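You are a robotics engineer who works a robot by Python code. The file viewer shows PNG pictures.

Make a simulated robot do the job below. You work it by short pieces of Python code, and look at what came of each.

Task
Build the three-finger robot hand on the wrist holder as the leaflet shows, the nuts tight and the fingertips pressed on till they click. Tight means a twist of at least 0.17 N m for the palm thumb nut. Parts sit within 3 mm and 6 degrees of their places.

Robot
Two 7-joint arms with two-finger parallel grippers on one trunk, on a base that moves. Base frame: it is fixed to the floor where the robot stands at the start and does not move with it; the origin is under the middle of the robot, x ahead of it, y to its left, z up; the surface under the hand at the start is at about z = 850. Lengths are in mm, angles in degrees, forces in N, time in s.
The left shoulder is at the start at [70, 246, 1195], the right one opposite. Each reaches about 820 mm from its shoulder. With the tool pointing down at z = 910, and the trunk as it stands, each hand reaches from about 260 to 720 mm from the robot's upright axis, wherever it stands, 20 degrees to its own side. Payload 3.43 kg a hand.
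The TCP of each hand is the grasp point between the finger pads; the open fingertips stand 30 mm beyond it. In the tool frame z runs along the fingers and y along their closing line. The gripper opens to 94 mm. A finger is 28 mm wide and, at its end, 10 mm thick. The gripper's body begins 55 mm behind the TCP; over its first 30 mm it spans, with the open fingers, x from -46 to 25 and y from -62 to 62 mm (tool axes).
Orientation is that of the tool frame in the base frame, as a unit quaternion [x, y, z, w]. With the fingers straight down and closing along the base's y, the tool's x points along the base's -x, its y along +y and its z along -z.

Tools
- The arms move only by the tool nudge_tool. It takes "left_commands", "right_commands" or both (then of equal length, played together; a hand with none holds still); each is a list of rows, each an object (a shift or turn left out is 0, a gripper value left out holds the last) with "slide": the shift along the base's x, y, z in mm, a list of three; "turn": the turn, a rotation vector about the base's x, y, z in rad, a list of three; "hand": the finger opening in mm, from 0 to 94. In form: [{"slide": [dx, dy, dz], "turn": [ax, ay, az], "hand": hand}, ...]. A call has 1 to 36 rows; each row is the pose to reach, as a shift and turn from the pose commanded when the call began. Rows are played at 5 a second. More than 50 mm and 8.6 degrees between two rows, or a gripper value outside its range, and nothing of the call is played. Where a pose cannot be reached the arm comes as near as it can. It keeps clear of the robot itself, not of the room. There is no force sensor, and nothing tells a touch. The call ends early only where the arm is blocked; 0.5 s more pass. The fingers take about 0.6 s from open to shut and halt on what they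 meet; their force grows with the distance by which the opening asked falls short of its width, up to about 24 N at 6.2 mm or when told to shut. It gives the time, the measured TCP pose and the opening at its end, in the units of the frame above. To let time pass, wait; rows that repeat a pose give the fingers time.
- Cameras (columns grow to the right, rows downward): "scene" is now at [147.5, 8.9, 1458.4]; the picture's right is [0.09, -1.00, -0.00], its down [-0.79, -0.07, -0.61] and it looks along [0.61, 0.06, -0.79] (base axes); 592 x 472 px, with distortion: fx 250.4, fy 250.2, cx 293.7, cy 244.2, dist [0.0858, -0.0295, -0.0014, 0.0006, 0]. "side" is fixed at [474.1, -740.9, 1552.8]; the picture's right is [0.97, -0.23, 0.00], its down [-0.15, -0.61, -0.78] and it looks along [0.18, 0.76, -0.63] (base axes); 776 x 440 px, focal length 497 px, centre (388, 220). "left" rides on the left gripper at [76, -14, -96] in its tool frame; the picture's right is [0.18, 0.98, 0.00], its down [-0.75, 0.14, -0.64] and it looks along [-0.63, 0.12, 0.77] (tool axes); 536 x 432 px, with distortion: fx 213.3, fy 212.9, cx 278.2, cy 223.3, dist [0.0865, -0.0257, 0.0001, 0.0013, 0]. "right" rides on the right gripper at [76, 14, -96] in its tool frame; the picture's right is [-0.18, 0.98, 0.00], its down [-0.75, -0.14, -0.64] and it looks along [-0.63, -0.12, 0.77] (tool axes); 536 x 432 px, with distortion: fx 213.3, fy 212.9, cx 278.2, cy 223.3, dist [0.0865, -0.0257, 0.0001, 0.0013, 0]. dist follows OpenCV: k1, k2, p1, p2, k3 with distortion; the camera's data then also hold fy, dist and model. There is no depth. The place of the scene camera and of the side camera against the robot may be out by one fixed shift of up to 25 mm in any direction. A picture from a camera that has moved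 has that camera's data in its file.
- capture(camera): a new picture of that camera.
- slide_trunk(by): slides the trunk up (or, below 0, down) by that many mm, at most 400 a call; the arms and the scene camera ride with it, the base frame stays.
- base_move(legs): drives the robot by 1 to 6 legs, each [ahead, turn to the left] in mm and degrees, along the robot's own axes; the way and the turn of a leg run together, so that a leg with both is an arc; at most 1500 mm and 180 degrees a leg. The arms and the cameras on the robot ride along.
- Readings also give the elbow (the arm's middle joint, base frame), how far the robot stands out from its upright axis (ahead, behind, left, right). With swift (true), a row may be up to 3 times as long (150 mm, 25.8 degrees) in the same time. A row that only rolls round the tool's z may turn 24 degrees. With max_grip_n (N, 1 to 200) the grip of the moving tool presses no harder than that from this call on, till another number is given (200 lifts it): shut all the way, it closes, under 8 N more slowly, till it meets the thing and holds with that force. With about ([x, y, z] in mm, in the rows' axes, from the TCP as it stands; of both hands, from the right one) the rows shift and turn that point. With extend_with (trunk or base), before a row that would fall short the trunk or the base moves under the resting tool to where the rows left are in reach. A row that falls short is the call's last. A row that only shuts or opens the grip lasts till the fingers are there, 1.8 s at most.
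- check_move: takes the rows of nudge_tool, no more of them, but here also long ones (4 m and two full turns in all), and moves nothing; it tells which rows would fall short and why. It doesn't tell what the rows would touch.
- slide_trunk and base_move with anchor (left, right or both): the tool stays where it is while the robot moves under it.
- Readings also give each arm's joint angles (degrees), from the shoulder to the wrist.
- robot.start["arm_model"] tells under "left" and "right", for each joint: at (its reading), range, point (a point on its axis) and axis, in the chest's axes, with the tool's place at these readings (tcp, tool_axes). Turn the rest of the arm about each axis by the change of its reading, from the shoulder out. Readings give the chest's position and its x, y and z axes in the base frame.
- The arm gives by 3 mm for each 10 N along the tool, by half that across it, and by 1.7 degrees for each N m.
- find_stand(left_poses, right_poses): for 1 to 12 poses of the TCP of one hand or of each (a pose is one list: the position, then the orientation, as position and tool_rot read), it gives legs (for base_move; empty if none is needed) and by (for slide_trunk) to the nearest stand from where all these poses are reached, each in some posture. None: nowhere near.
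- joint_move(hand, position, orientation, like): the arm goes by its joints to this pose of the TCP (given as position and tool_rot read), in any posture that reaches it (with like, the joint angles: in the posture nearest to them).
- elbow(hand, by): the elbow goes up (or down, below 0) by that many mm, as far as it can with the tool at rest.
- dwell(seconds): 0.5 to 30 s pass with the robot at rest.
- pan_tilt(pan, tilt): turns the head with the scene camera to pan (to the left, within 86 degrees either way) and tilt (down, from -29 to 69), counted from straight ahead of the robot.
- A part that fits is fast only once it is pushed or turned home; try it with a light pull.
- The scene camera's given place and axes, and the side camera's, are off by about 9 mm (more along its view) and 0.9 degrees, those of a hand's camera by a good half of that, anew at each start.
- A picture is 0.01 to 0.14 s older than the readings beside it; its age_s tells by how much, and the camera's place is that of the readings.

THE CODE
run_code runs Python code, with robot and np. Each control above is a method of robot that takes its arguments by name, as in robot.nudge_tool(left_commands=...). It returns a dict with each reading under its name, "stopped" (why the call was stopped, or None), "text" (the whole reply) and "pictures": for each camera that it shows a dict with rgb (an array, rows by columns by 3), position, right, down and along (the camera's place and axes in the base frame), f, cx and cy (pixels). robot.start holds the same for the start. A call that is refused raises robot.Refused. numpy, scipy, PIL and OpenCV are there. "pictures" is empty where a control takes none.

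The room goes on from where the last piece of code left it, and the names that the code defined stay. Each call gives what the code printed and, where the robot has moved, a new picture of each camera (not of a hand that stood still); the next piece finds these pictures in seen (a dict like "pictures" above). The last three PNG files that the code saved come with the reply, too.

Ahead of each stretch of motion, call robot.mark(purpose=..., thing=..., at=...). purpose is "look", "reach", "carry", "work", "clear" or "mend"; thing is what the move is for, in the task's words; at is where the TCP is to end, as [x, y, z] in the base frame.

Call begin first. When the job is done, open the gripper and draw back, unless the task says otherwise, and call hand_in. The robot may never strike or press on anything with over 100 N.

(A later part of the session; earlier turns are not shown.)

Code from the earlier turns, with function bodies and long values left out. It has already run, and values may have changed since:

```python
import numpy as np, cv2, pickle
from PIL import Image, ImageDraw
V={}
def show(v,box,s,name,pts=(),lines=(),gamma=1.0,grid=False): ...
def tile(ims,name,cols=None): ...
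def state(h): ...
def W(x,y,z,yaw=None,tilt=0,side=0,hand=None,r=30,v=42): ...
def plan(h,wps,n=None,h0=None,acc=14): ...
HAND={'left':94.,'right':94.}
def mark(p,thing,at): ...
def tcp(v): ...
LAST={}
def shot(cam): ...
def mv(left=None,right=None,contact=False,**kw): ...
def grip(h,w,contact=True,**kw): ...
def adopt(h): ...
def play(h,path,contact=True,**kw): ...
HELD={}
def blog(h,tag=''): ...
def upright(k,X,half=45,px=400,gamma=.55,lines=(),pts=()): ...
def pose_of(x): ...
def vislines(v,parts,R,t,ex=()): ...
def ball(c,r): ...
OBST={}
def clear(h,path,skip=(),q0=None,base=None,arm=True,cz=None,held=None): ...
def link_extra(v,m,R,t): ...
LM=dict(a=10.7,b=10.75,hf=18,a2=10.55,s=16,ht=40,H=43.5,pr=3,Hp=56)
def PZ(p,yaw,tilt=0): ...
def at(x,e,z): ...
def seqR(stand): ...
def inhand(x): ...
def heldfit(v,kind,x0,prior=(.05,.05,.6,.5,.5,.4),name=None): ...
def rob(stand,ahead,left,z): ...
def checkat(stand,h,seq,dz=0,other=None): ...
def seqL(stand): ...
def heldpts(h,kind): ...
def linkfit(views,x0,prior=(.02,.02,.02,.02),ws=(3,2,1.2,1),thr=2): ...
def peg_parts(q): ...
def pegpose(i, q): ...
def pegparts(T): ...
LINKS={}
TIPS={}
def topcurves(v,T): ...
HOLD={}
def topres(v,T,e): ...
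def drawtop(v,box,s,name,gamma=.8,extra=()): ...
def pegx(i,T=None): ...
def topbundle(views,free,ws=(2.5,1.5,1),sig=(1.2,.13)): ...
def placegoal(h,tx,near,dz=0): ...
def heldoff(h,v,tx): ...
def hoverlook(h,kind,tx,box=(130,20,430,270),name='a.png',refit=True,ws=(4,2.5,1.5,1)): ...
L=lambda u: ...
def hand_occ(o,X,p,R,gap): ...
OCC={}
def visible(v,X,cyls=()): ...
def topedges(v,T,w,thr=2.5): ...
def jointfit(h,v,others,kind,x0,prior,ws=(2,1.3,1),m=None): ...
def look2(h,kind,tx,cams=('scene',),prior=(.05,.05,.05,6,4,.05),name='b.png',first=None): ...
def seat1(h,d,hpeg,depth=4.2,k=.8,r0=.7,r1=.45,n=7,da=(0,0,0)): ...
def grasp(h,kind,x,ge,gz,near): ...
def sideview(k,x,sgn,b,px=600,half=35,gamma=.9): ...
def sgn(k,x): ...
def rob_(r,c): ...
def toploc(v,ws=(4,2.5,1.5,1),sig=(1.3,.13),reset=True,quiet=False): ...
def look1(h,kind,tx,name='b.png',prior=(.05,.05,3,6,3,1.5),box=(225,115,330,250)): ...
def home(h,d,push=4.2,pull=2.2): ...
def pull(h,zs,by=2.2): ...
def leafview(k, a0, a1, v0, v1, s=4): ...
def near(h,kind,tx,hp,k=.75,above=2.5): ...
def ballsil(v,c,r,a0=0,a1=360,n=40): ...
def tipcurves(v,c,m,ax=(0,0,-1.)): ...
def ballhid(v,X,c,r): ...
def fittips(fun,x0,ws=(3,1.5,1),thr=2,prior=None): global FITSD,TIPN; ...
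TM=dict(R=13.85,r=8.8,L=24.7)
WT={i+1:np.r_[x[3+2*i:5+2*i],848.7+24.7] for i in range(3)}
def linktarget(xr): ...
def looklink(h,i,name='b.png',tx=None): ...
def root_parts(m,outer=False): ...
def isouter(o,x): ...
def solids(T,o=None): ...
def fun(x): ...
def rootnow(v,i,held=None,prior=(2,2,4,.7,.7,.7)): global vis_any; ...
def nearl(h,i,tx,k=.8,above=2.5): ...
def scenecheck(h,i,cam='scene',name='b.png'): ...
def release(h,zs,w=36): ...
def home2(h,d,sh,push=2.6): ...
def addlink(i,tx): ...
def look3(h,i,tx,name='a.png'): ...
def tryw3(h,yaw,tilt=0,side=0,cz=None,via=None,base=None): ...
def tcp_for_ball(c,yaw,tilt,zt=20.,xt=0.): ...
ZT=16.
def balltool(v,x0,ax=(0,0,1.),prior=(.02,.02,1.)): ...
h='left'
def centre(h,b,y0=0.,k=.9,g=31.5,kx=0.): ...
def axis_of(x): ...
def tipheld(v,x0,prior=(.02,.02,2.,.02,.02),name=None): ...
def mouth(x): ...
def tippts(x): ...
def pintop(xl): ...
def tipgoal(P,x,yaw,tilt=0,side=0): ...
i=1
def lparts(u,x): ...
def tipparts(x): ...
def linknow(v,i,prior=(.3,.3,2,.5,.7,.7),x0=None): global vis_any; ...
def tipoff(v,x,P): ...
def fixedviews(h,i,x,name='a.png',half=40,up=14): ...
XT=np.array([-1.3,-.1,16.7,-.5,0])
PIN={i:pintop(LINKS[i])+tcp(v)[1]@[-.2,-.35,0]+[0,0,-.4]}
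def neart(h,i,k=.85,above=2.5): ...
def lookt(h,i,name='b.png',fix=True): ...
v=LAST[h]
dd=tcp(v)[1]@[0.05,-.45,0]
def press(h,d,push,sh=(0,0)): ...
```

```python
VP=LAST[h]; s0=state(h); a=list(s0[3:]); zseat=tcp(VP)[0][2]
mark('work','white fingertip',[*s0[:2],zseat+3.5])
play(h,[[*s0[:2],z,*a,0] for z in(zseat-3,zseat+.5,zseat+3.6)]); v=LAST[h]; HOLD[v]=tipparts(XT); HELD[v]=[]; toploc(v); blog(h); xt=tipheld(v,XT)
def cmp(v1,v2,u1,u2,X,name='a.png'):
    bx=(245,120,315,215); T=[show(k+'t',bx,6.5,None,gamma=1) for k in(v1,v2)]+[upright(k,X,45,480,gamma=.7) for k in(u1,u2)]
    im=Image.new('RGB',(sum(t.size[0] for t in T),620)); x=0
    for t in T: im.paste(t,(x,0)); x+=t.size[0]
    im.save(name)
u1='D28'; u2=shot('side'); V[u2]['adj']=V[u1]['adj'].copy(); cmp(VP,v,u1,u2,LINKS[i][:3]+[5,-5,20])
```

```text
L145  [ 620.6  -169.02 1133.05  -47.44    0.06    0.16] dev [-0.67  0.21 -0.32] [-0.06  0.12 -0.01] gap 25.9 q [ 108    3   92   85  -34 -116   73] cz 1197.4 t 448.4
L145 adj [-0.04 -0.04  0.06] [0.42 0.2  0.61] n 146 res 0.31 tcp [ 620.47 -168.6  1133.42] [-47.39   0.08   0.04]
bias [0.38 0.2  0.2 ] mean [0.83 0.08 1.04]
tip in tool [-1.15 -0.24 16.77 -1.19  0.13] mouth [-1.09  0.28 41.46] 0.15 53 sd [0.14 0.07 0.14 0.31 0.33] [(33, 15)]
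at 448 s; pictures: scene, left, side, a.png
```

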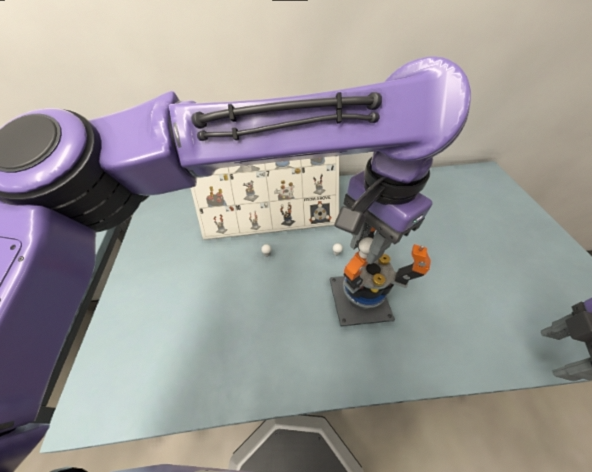

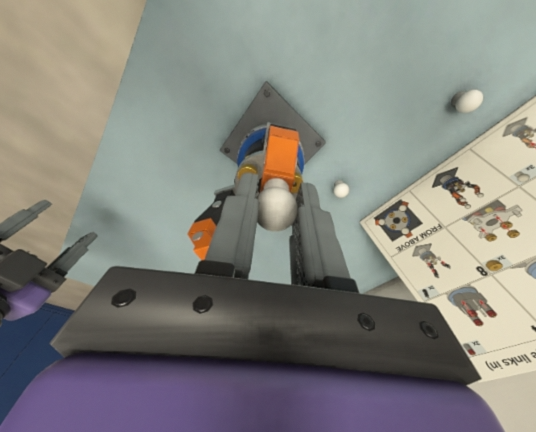

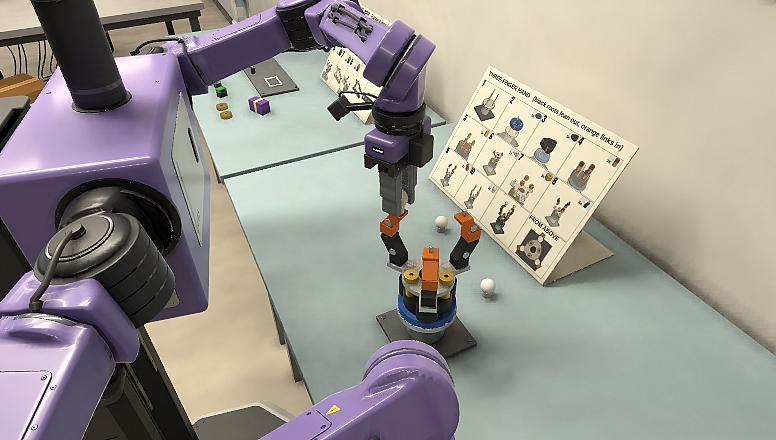

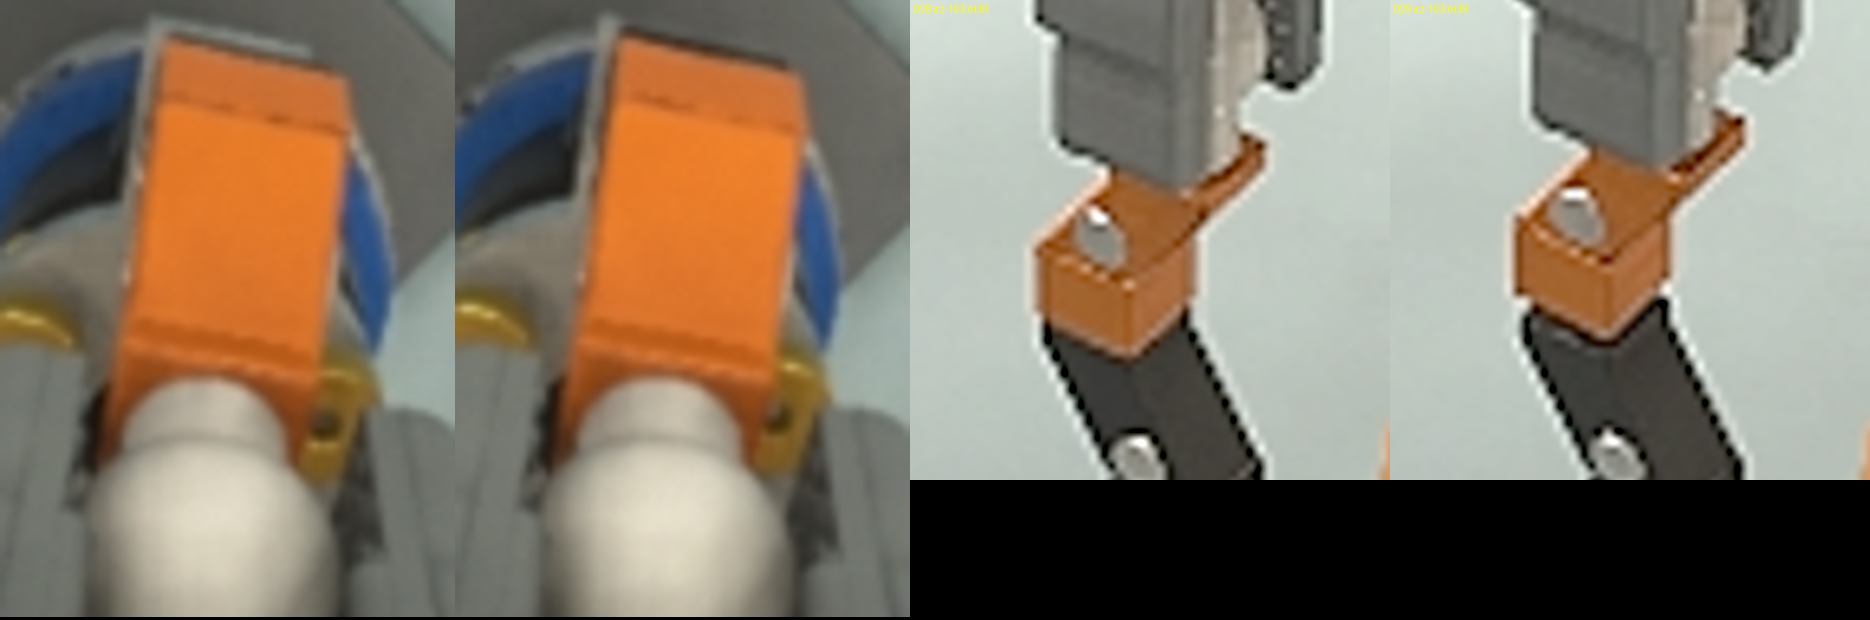

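```python
def setback(h,zseat,w=40):
    s0=state(h); a=list(s0[3:]); play(h,[[*s0[:2],z,*a,0] for z in(zseat+1,zseat-1.2,zseat-2.2)])
setback(h,zseat); v=LAST[h]; HOLD[v]=tipparts(XT); HELD[v]=[]; toploc(v); blog(h); print('seat z before',zseat,'now',tcp(v)[0][2])
u3=shot('side'); V[u3]['adj']=V[u1]['adj'].copy(); cmp(VP,v,u1,u3,LINKS[i][:3]+[5,-5,20],'c.png')
TIPS[i]=at(LINKS[i],16.1,45.7+24.7); OBST['T%d'%i]=ball(TIPS[i],14)
s0=state(h); g=tcp_for_ball(WT[2],-48,0,ZT)
wp=[W(*s0[:2],1182,s0[3],hand=42,r=18,v=30),W(700,-45,1170,-48,hand=44,r=70),W(g[0],g[1],1030,-48,hand=46,r=60),W(g[0]-.5,g[1],926,-48,hand=46,v=28)]
HAND[h]=40; P=plan(h,wp); P[0,2]+=6; clear(h,np.vstack([P,[[*g,-48,0,0,40]]])); HAND[h]=0; r=mv(left=wp,check=True); print(r['text'][:200],len(P))
```

```text
L146  [ 620.6  -169.02 1127.25  -47.44    0.06    0.16] dev [-0.21  0.28  1.51] [-0.11  0.08 -0.01] gap 25.9 q [ 107    3   93   85  -35 -117   73] cz 1195.4 t 449.1
L146 adj [-0.04 -0.01  0.11] [-0.03  0.44  0.83] n 132 res 0.34 tcp [ 620.48 -168.24 1129.63] [-47.34   0.12   0.02]
bias [0.38 0.56 2.21] mean [0.79 0.13 1.16]
seat z before 1129.445466658385 now 1129.6266421666335
{'table': (11.2, 15), 'leaflet': (52.3, 15), 'w2': (6.9, 15), 'R1': (54.8, 0), 'L1': (22.5, 0), 'T1': (5.9, 0)}
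q end [  74.   25.   95.   73.  -72. -101.   29.    0.] max ik err 0.0
15 rows; every row is in reach
every row is in reach 15
at 449 s; pictures: scene, left, side, c.png
```

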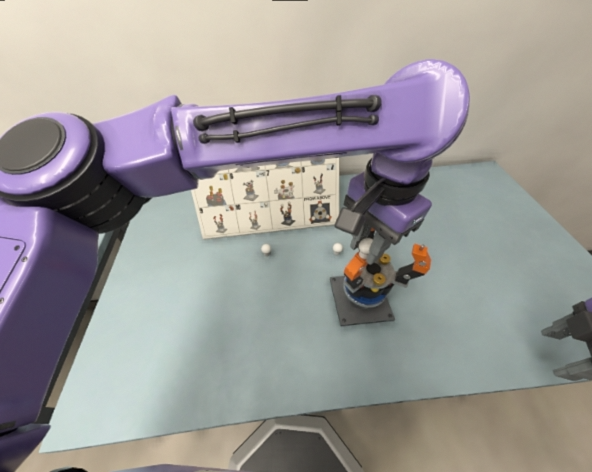

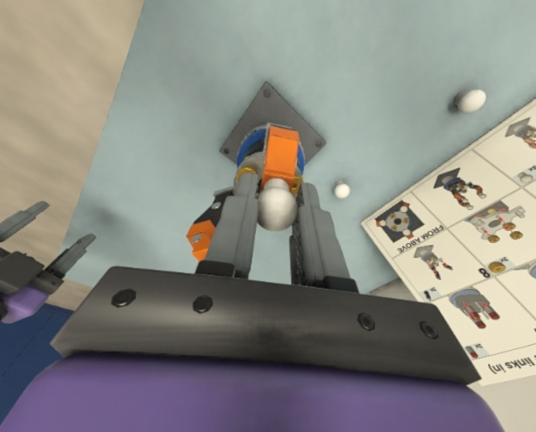

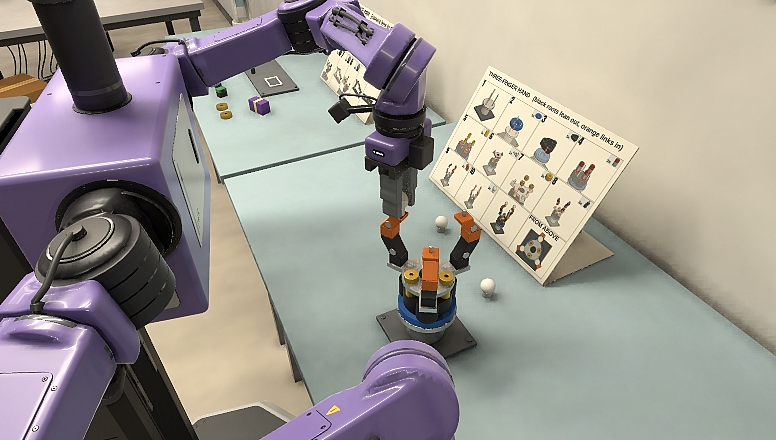

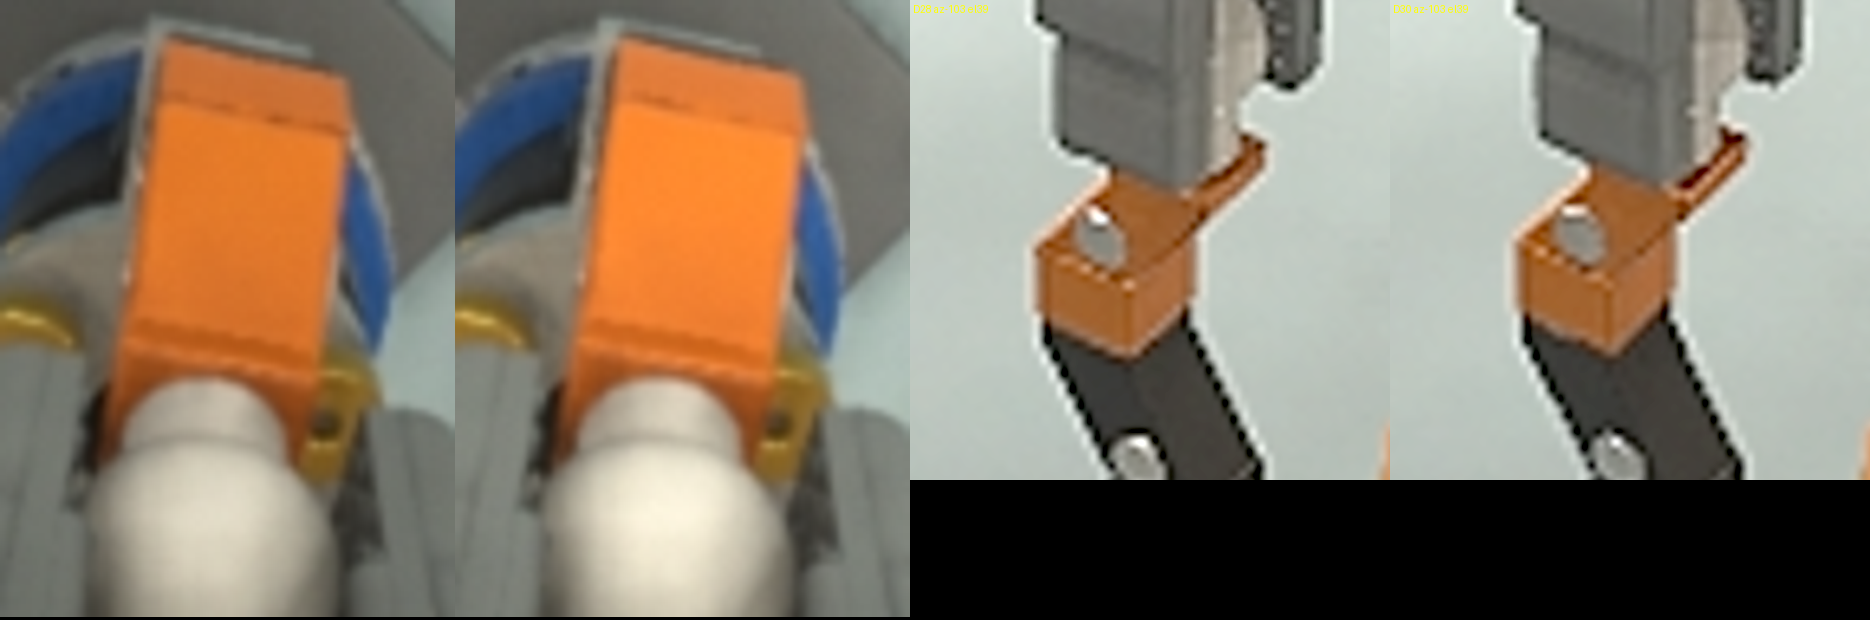

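```python
mark('clear','white fingertip',[*s0[:2],1182]); release(h,zseat-.3,40)
mark('reach','white fingertip',g); mv(left=wp)
v=LAST[h]; x,res,n=fittips(lambda x:[(v,x,TM,(0,0,-1.))],WT[2],prior=np.array([.02,.02,5])); print(x,x-WT[2],res,n,TIPN)
us=shot('scene'); ud=shot('side')
for u in(us,ud): OCC[u]=[(*tcp(v),46)]
V[ud]['adj']=V[u1]['adj'].copy(); toploc(us,ws=(2,1.5,1),sig=(2,.15),quiet=True)
tile([upright(v,x-[0,0,8],35,560,gamma=1.2,lines=tipcurves(v,x,TM))]+[upright(u,TIPS[1]-[0,0,35],60,560,gamma=.9) for u in(us,ud)],'a.png')
```

```text
L147  [ 620.6  -169.02 1129.75  -47.44    0.06    0.16] dev [ 0.59 -0.37 -1.1 ] [-0.12  0.09 -0.04] gap 40.1 q [ 107    3   93   85  -34 -117   73] cz 1195.4 t 449.9
L148  [772.97  47.62 926.7  -47.73   0.03  -0.17] dev [ 0.07 -1.27  0.79] [-0.16  0.12  0.3 ] gap 45.2 q [  76   27   97   77  -68 -106   34] cz 1200.2 t 453.5
[772.95  49.25 873.36] [-0.45  0.52 -0.04] 0.2 51 [(44, 4)]
at 453 s; pictures: scene, left, side, a.png
```

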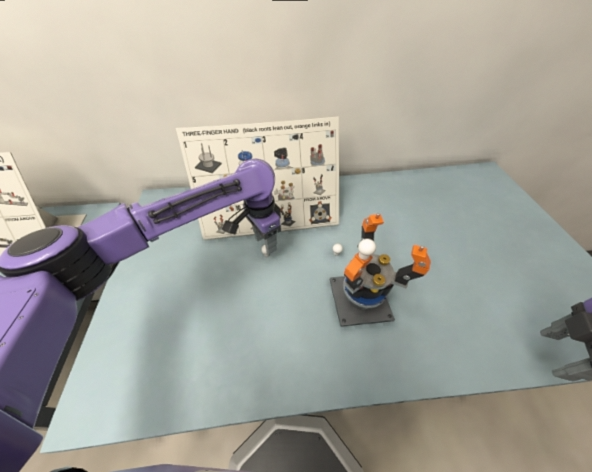

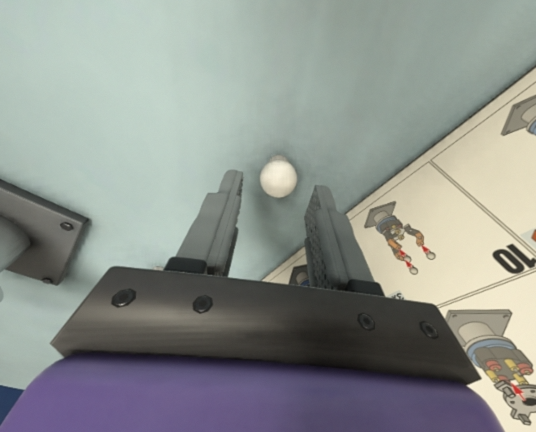

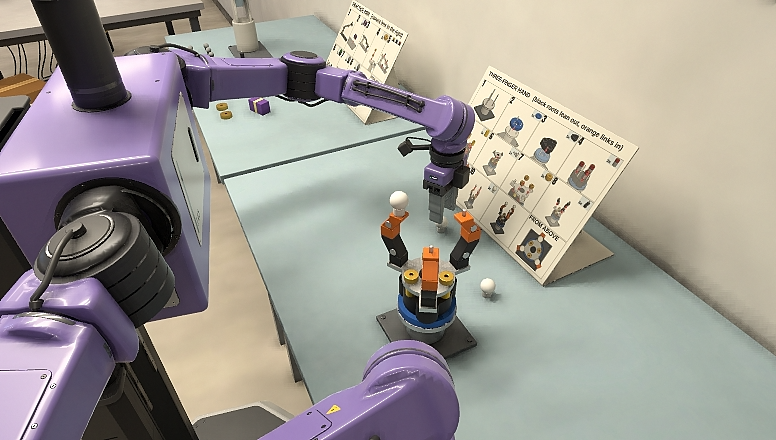

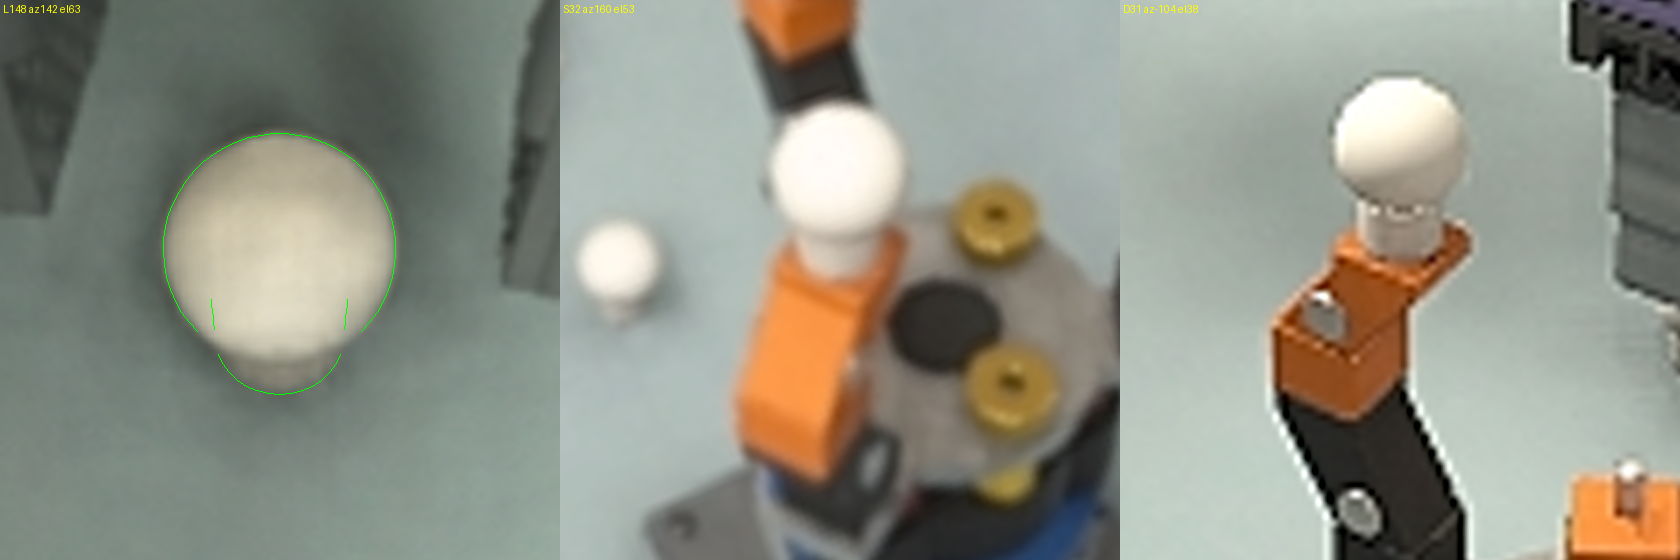

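```python
WT[2]=x; g=tcp_for_ball(x,-48,0,ZT+.3); mark('reach','white fingertip',g)
mv(left=[W(g[0],g[1],g[2]+14,-48,0,0,hand=40,r=8,v=14),W(*g,-48,0,0,hand=36,v=7)])
v0=LAST[h]; b=balltool(v0,[0,0,ZT])
if abs(b[1])<1.4:
    grip(h,0); xa=tipheld(v0,np.r_[b,0,0]); xt=tipheld(LAST[h],np.r_[b[0],0,b[2],0,0],name='a.png')
```

```text
L149  [772.6   49.84 889.44 -48.15   0.21   0.12] dev [-0.51  0.84 -0.33] [-0.11 -0.35 -0.22] gap 36.0 q [  72   27   96   75  -73 -101   30] cz 1196.8 t 454.8
ball in tool [-1.63 -0.27 17.19] 0.25 56 sd [0.16 0.05 0.2 ] [(40, 13)]
L150  [772.6   49.84 889.44 -48.15   0.21   0.12] dev [-0.11  0.21 -0.41] [-0.03 -0.11 -0.08] gap 25.6 q [  72   26   96   75  -73 -101   30] cz 1196.8 t 455.4
tip in tool [-1.57 -0.28 17.29 -0.45 -1.99] mouth [-2.43 -0.08 41.97] 0.12 60 sd [0.12 0.05 0.13 0.29 0.3 ] [(40, 15)]
tip in tool [-2.58 -0.21 17.15  0.82 -0.51] mouth [-2.8  -0.57 41.85] 0.12 48 sd [0.14 0.08 0.14 0.33 0.33] [(28, 15)]
at 455 s; pictures: scene, left, side, a.png
```

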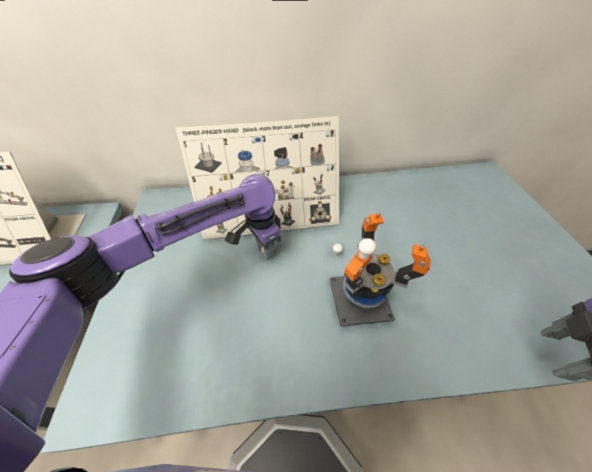

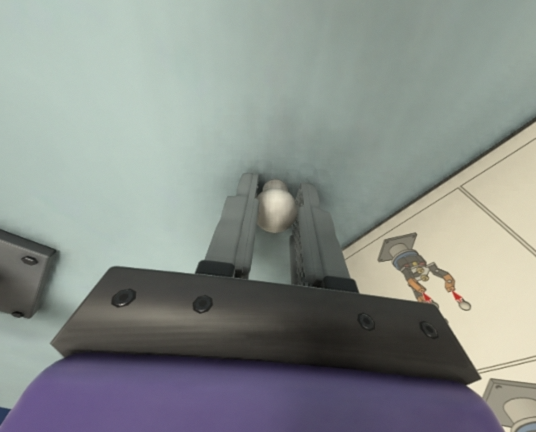

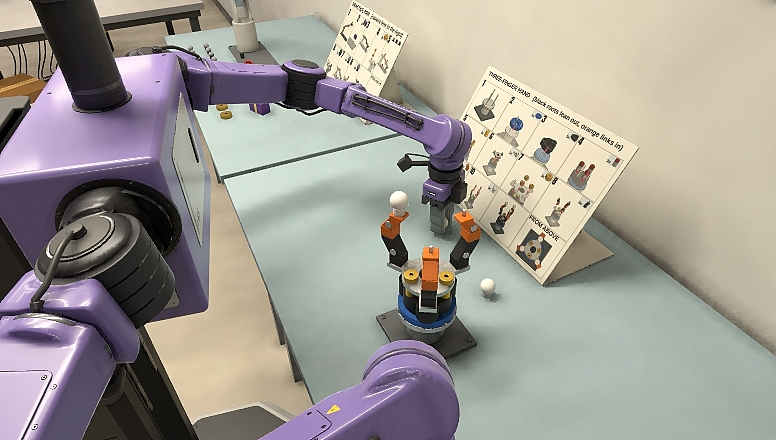

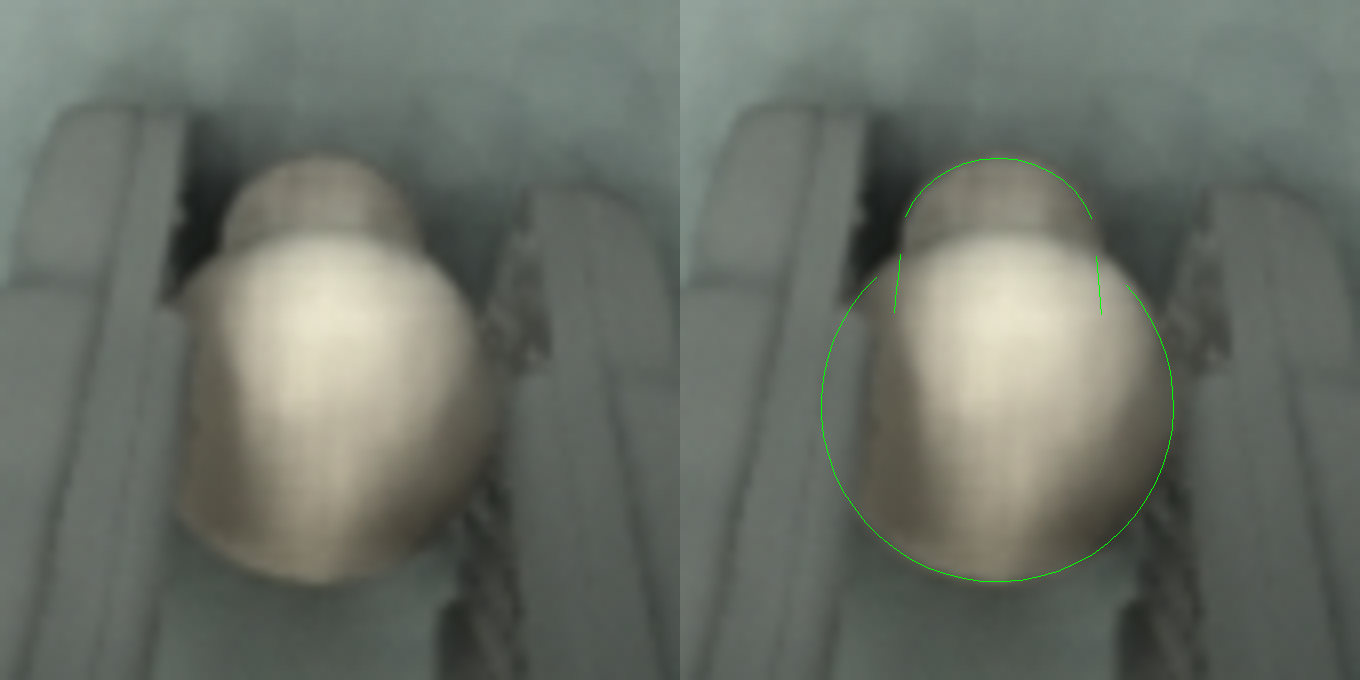

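```python
XT=np.r_[xt[:3],.6,0.3]; GT=LAST[h]; OBST.pop('w2',None); i=2
q=tipgoal(pintop(LINKS[i])+[0,0,22],XT,-50); q[:2]-=[.6,.1]; print(q); s0=state(h)
wp=[W(*s0[:2],990,s0[3],r=50,v=30),W(712,-40,1185,-49,r=80,v=40),W(660,-205,1192,-50,r=40,v=38),W(q[0],q[1],q[2]+13,*q[3:],r=10,v=26),W(*q,v=14)]
P=plan(h,wp); clear(h,P,held=tippts(XT)); r=mv(left=wp,check=True); print(r['text'][:300],len(P))
rp=state('right'); print(rp)
```

```text
[ 640.64 -261.99 1164.35  -50.      0.      0.  ]
{'table': (7.9, 0), 'L2': (23.5, 17), 'T1': (41.2, 13)}
q end [ 111.  -20.   94.   51.  -30. -123.   64.    0.] max ik err 0.0
18 rows; every row is in reach
every row is in reach 18
[ 539.16 -518.08  982.9  -280.02   -0.15    0.02]
at 455 s; pictures: scene, side
```

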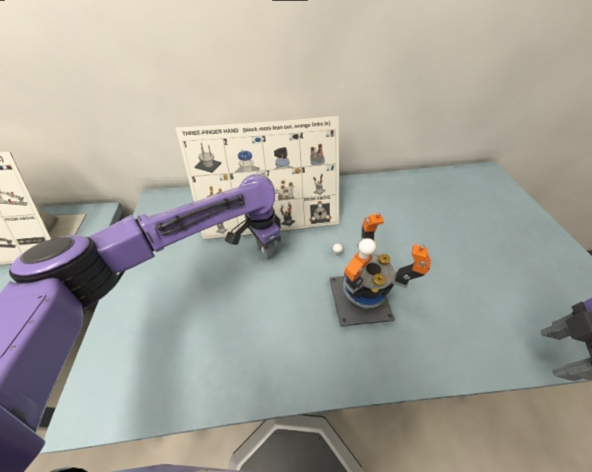

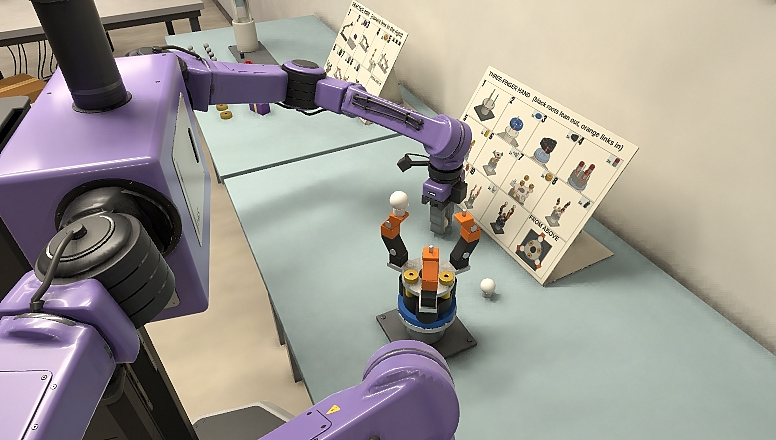

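```python
mark('carry','white fingertip',tipgoal(pintop(LINKS[i]),XT,-50)); mv(left=wp)
PIN[i]=pintop(LINKS[i])+[0,0,-.4]; d=lookt(h,i,fix=False); U=fixedviews(h,i,XT)
```

```text
L151  [ 640.09 -261.49 1164.31  -50.03   -0.26   -0.1 ] dev [-0.64  0.58 -0.05] [ 0.15  0.28 -0.03] gap 25.6 q [ 111  -20   94   52  -29 -123   65] cz 1197.0 t 459.6
L151 adj [-0.02  0.01  0.1 ] [ 0.65 -0.96  1.52] n 571 res 0.23 tcp [ 640.8  -262.38 1165.83] [-49.93  -0.26  -0.13]
bias [ 0.37 -1.14  1.78] mean [0.75 0.01 1.21]
tip in tool [-2.36 -0.16 17.1   0.94  0.02] mouth [-2.35 -0.57 41.79] 0.13 53 sd [0.14 0.06 0.14 0.3  0.34] [(33, 15)]
  link 2 [-0.31  0.12  0.   -0.98  0.    0.  ] 0.23 91 pin shift [-0.04  0.04  0.  ]
  mouth off (world) [-0.63 -0.4  23.87] (tool x,y) [ 0.1  -0.74] axis [-0.91 -0.04]
  mouth off (world) [-0.73 -0.43 23.53] (tool x,y) [ 0.14 -0.83] axis [-1.   -0.48]
at 460 s; pictures: scene, left, side, b.png, a.png
```

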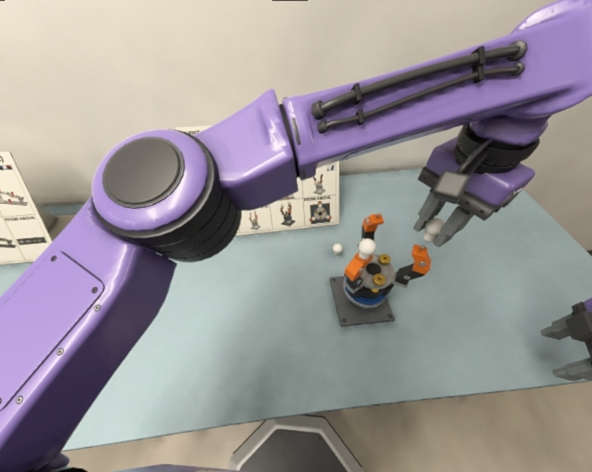

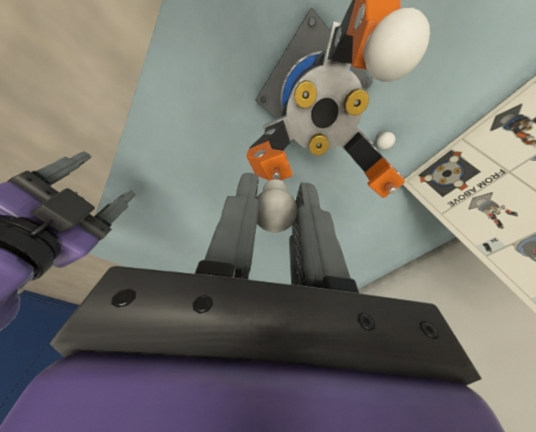

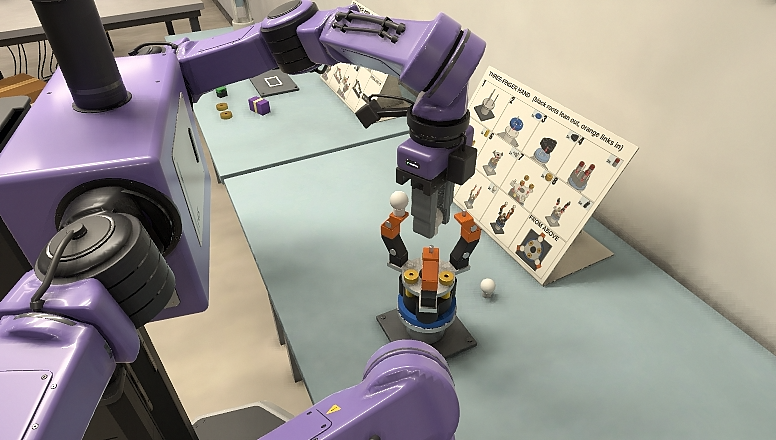

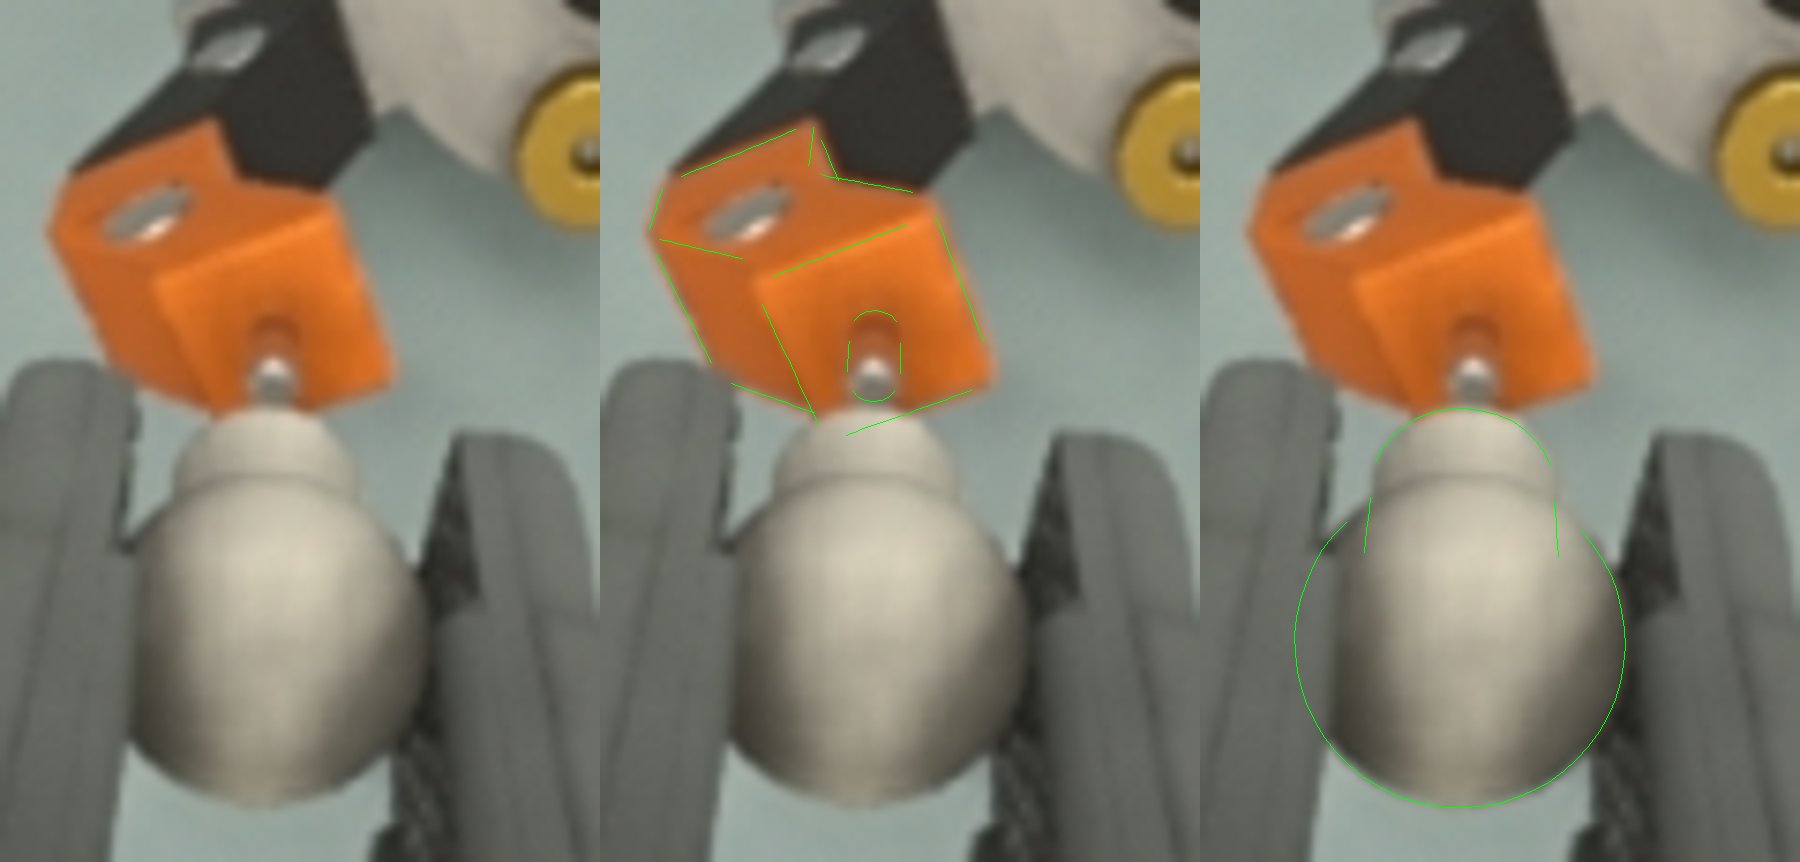

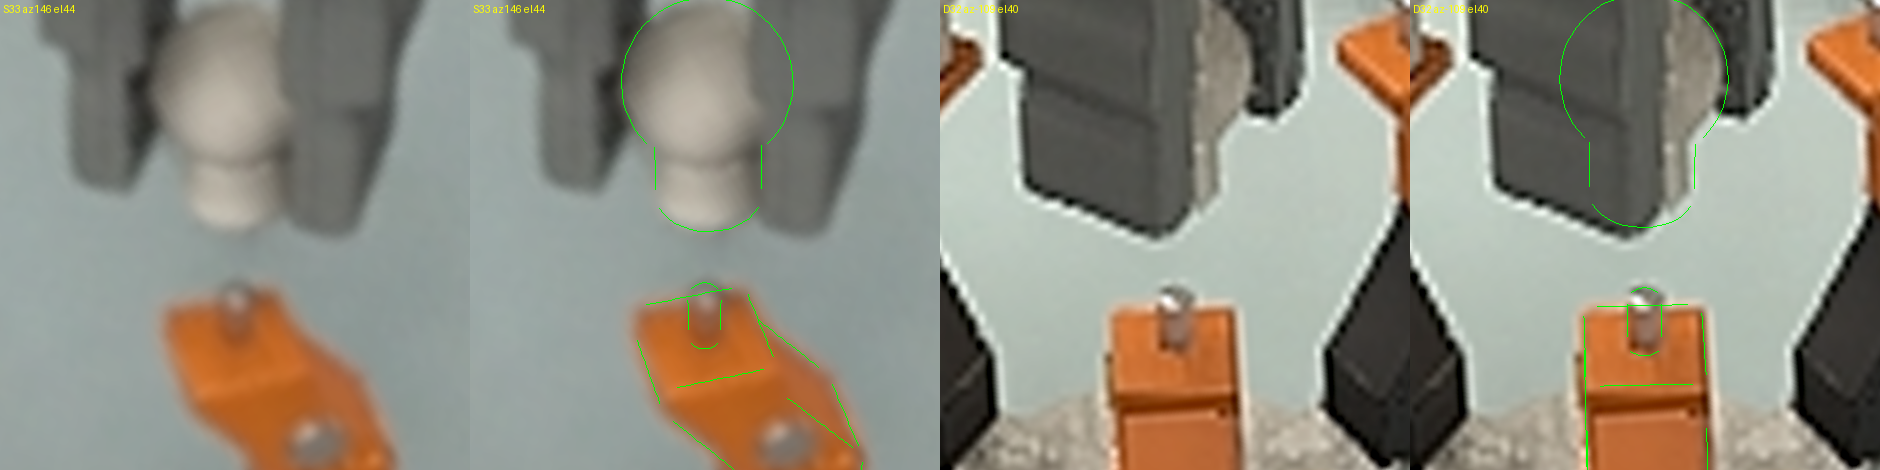

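```python
XT=np.array([-2.45,-.17,17.1,.8,0.2]); PIN[i]=pintop(LINKS[i])+tcp(LAST[h])[1]@[-.2,-.15,0]+[0,0,-.4]
neart(h,i,k=.85); d=lookt(h,i)
```

```text
adopted [ 640.8  -262.38 1165.83  -49.93   -0.26   -0.13]
L152  [ 641.43 -262.28 1144.4   -49.93   -0.26   -0.13] dev [-0.32  1.39 -1.9 ] [ 0.   -0.   -0.03] gap 25.6 q [ 109  -19   92   54  -32 -120   64] cz 1197.0 t 460.9
L152 adj [-0.   -0.01  0.06] [ 0.76 -0.71  1.09] n 538 res 0.23 tcp [ 641.93 -261.55 1143.61] [-49.89  -0.25  -0.12]
bias [ 0.87 -0.41  0.98] mean [ 0.76 -0.02  1.19]
tip in tool [-2.3  -0.22 17.05 -0.34  0.27] mouth [-2.19 -0.08 41.75] 0.13 54 sd [0.14 0.06 0.14 0.3  0.32] [(34, 15)]
  link 2 [-0.41  0.3  -0.   -3.06  0.    0.  ] 0.17 60 pin shift [ 0.41  0.02 -0.  ]
  mouth off (world) [0.41 0.72 1.7 ] (tool x,y) [0.29 0.77] axis [-0.99 -0.25]
  mouth off (world) [0.23 0.86 1.35] (tool x,y) [0.51 0.73] axis [-0.16  0.53]
at 461 s; pictures: scene, left, side, b.png, a.png
```

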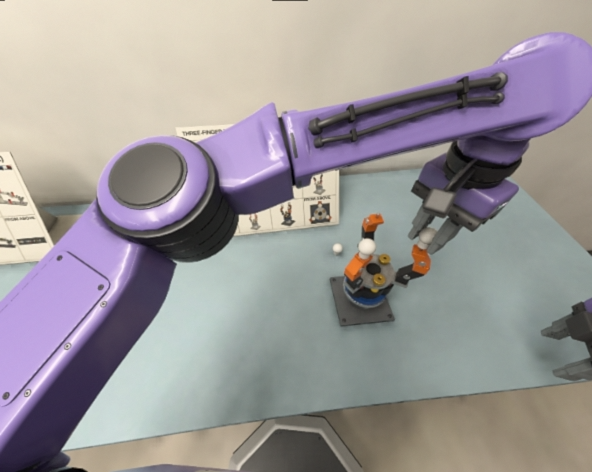

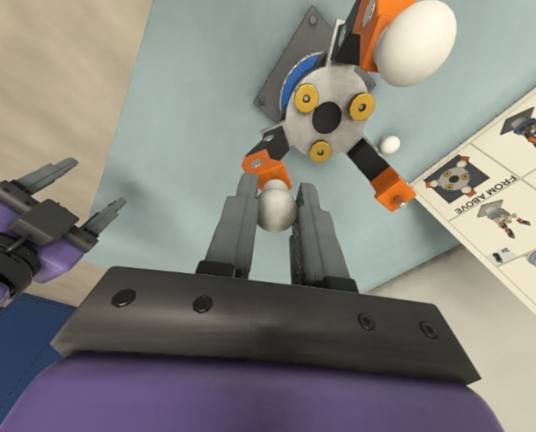

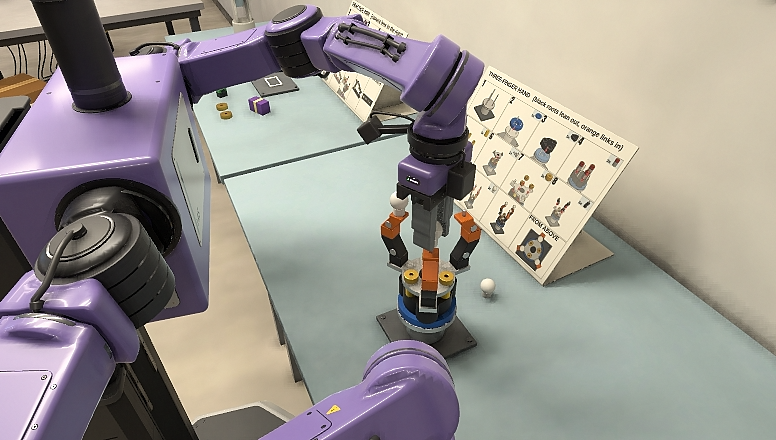

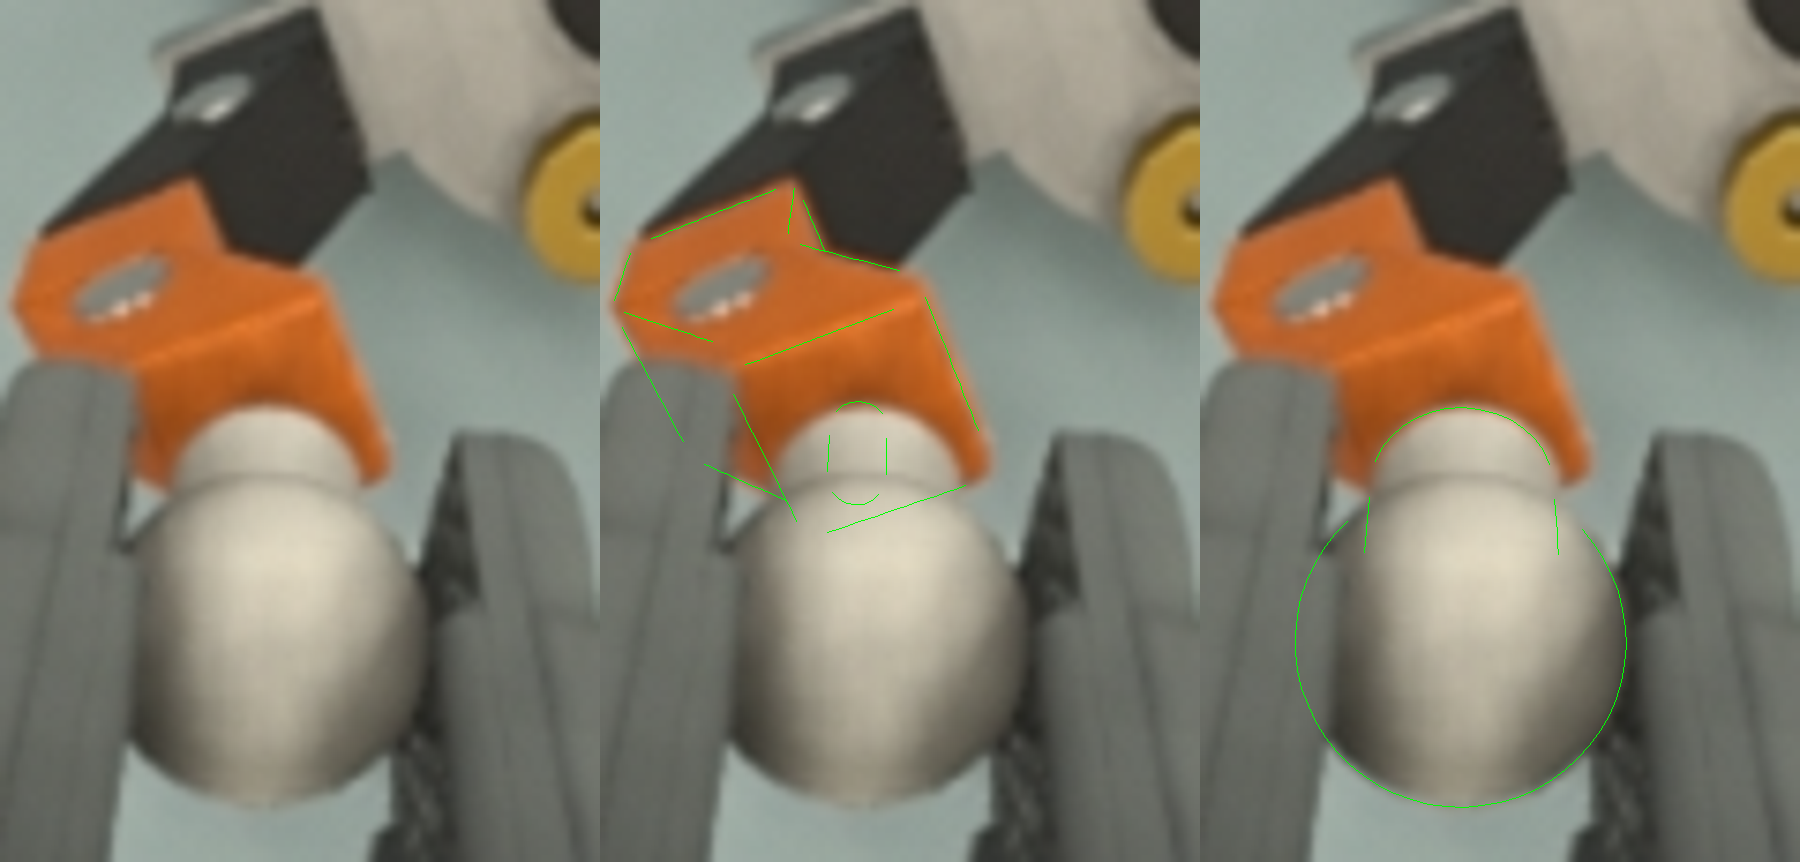

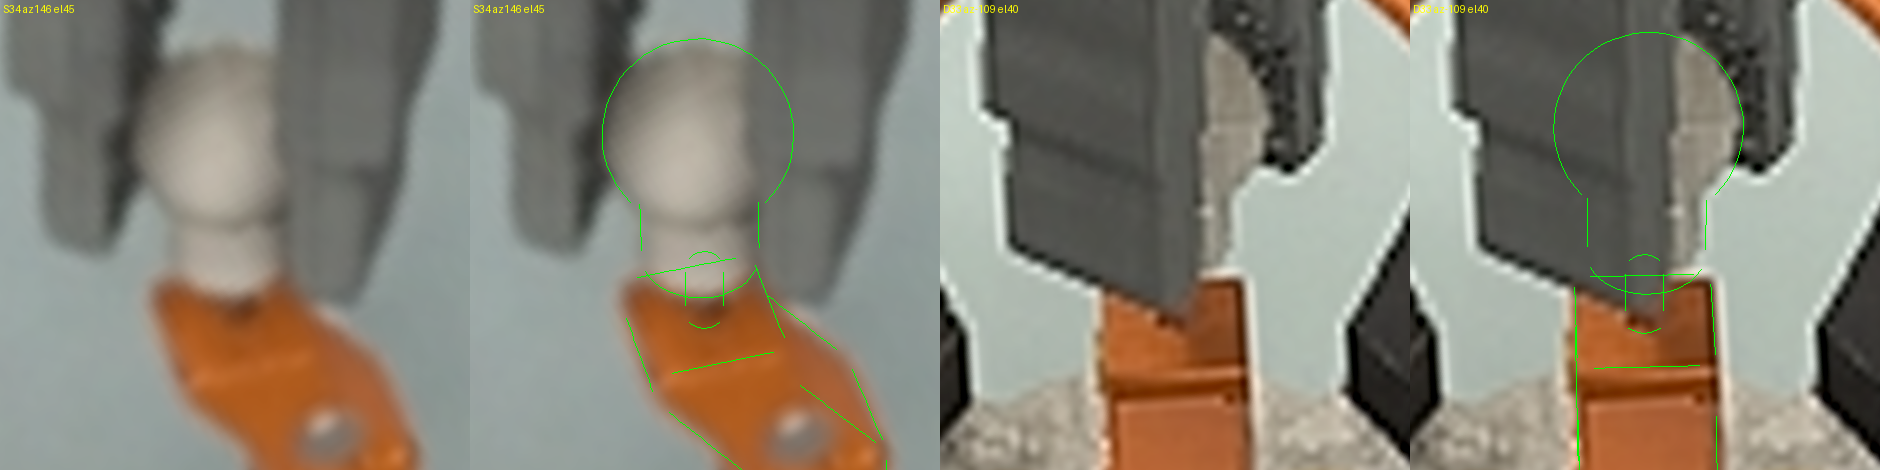

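```python
v=LAST[h]; dd=tcp(v)[1]@[0.35,.75,0]; dd[2]=1.7
mark('work','white fingertip',tipgoal(PIN[i]-[0,0,12],XT,-50))
adopt(h); seat1(h,dd,0,depth=3.8,k=1,r0=.6,r1=.4)
d=lookt(h,i)
```

```text
adopted [ 641.93 -261.55 1143.61  -49.89   -0.25   -0.12]
L153  [ 641.59 -262.3  1138.11  -49.89   -0.25   -0.12] dev [-0.51 -0.13 -0.81] [ 0.03  0.04 -0.09] gap 25.6 q [ 107  -19   93   55  -34 -120   65] cz 1197.0 t 463.2
L153 adj [0.04 0.   0.06] [ 0.65 -0.39  0.98] n 544 res 0.23 tcp [ 641.77 -262.68 1138.24] [-49.91  -0.33  -0.11]
bias [ 1.06 -0.79  1.11] mean [ 0.78 -0.08  1.19]
tip in tool [-2.32 -0.18 17.05 -0.22  0.42] mouth [-2.13 -0.08 41.75] 0.13 53 sd [0.14 0.06 0.14 0.3  0.33] [(33, 15)]
  link 2 [-0.52  0.29  0.   -2.7   0.    0.01] 0.12 54 pin shift [0.2  0.04 0.  ]
  mouth off (world) [ 0.21 -0.36 -3.67] (tool x,y) [-0.41 -0.08] axis [-1.04 -0.18]
  mouth off (world) [ 0.2  -0.2  -4.02] (tool x,y) [-0.28  0.02] axis [-0.4   0.65]
at 463 s; pictures: scene, left, side, b.png, a.png
```

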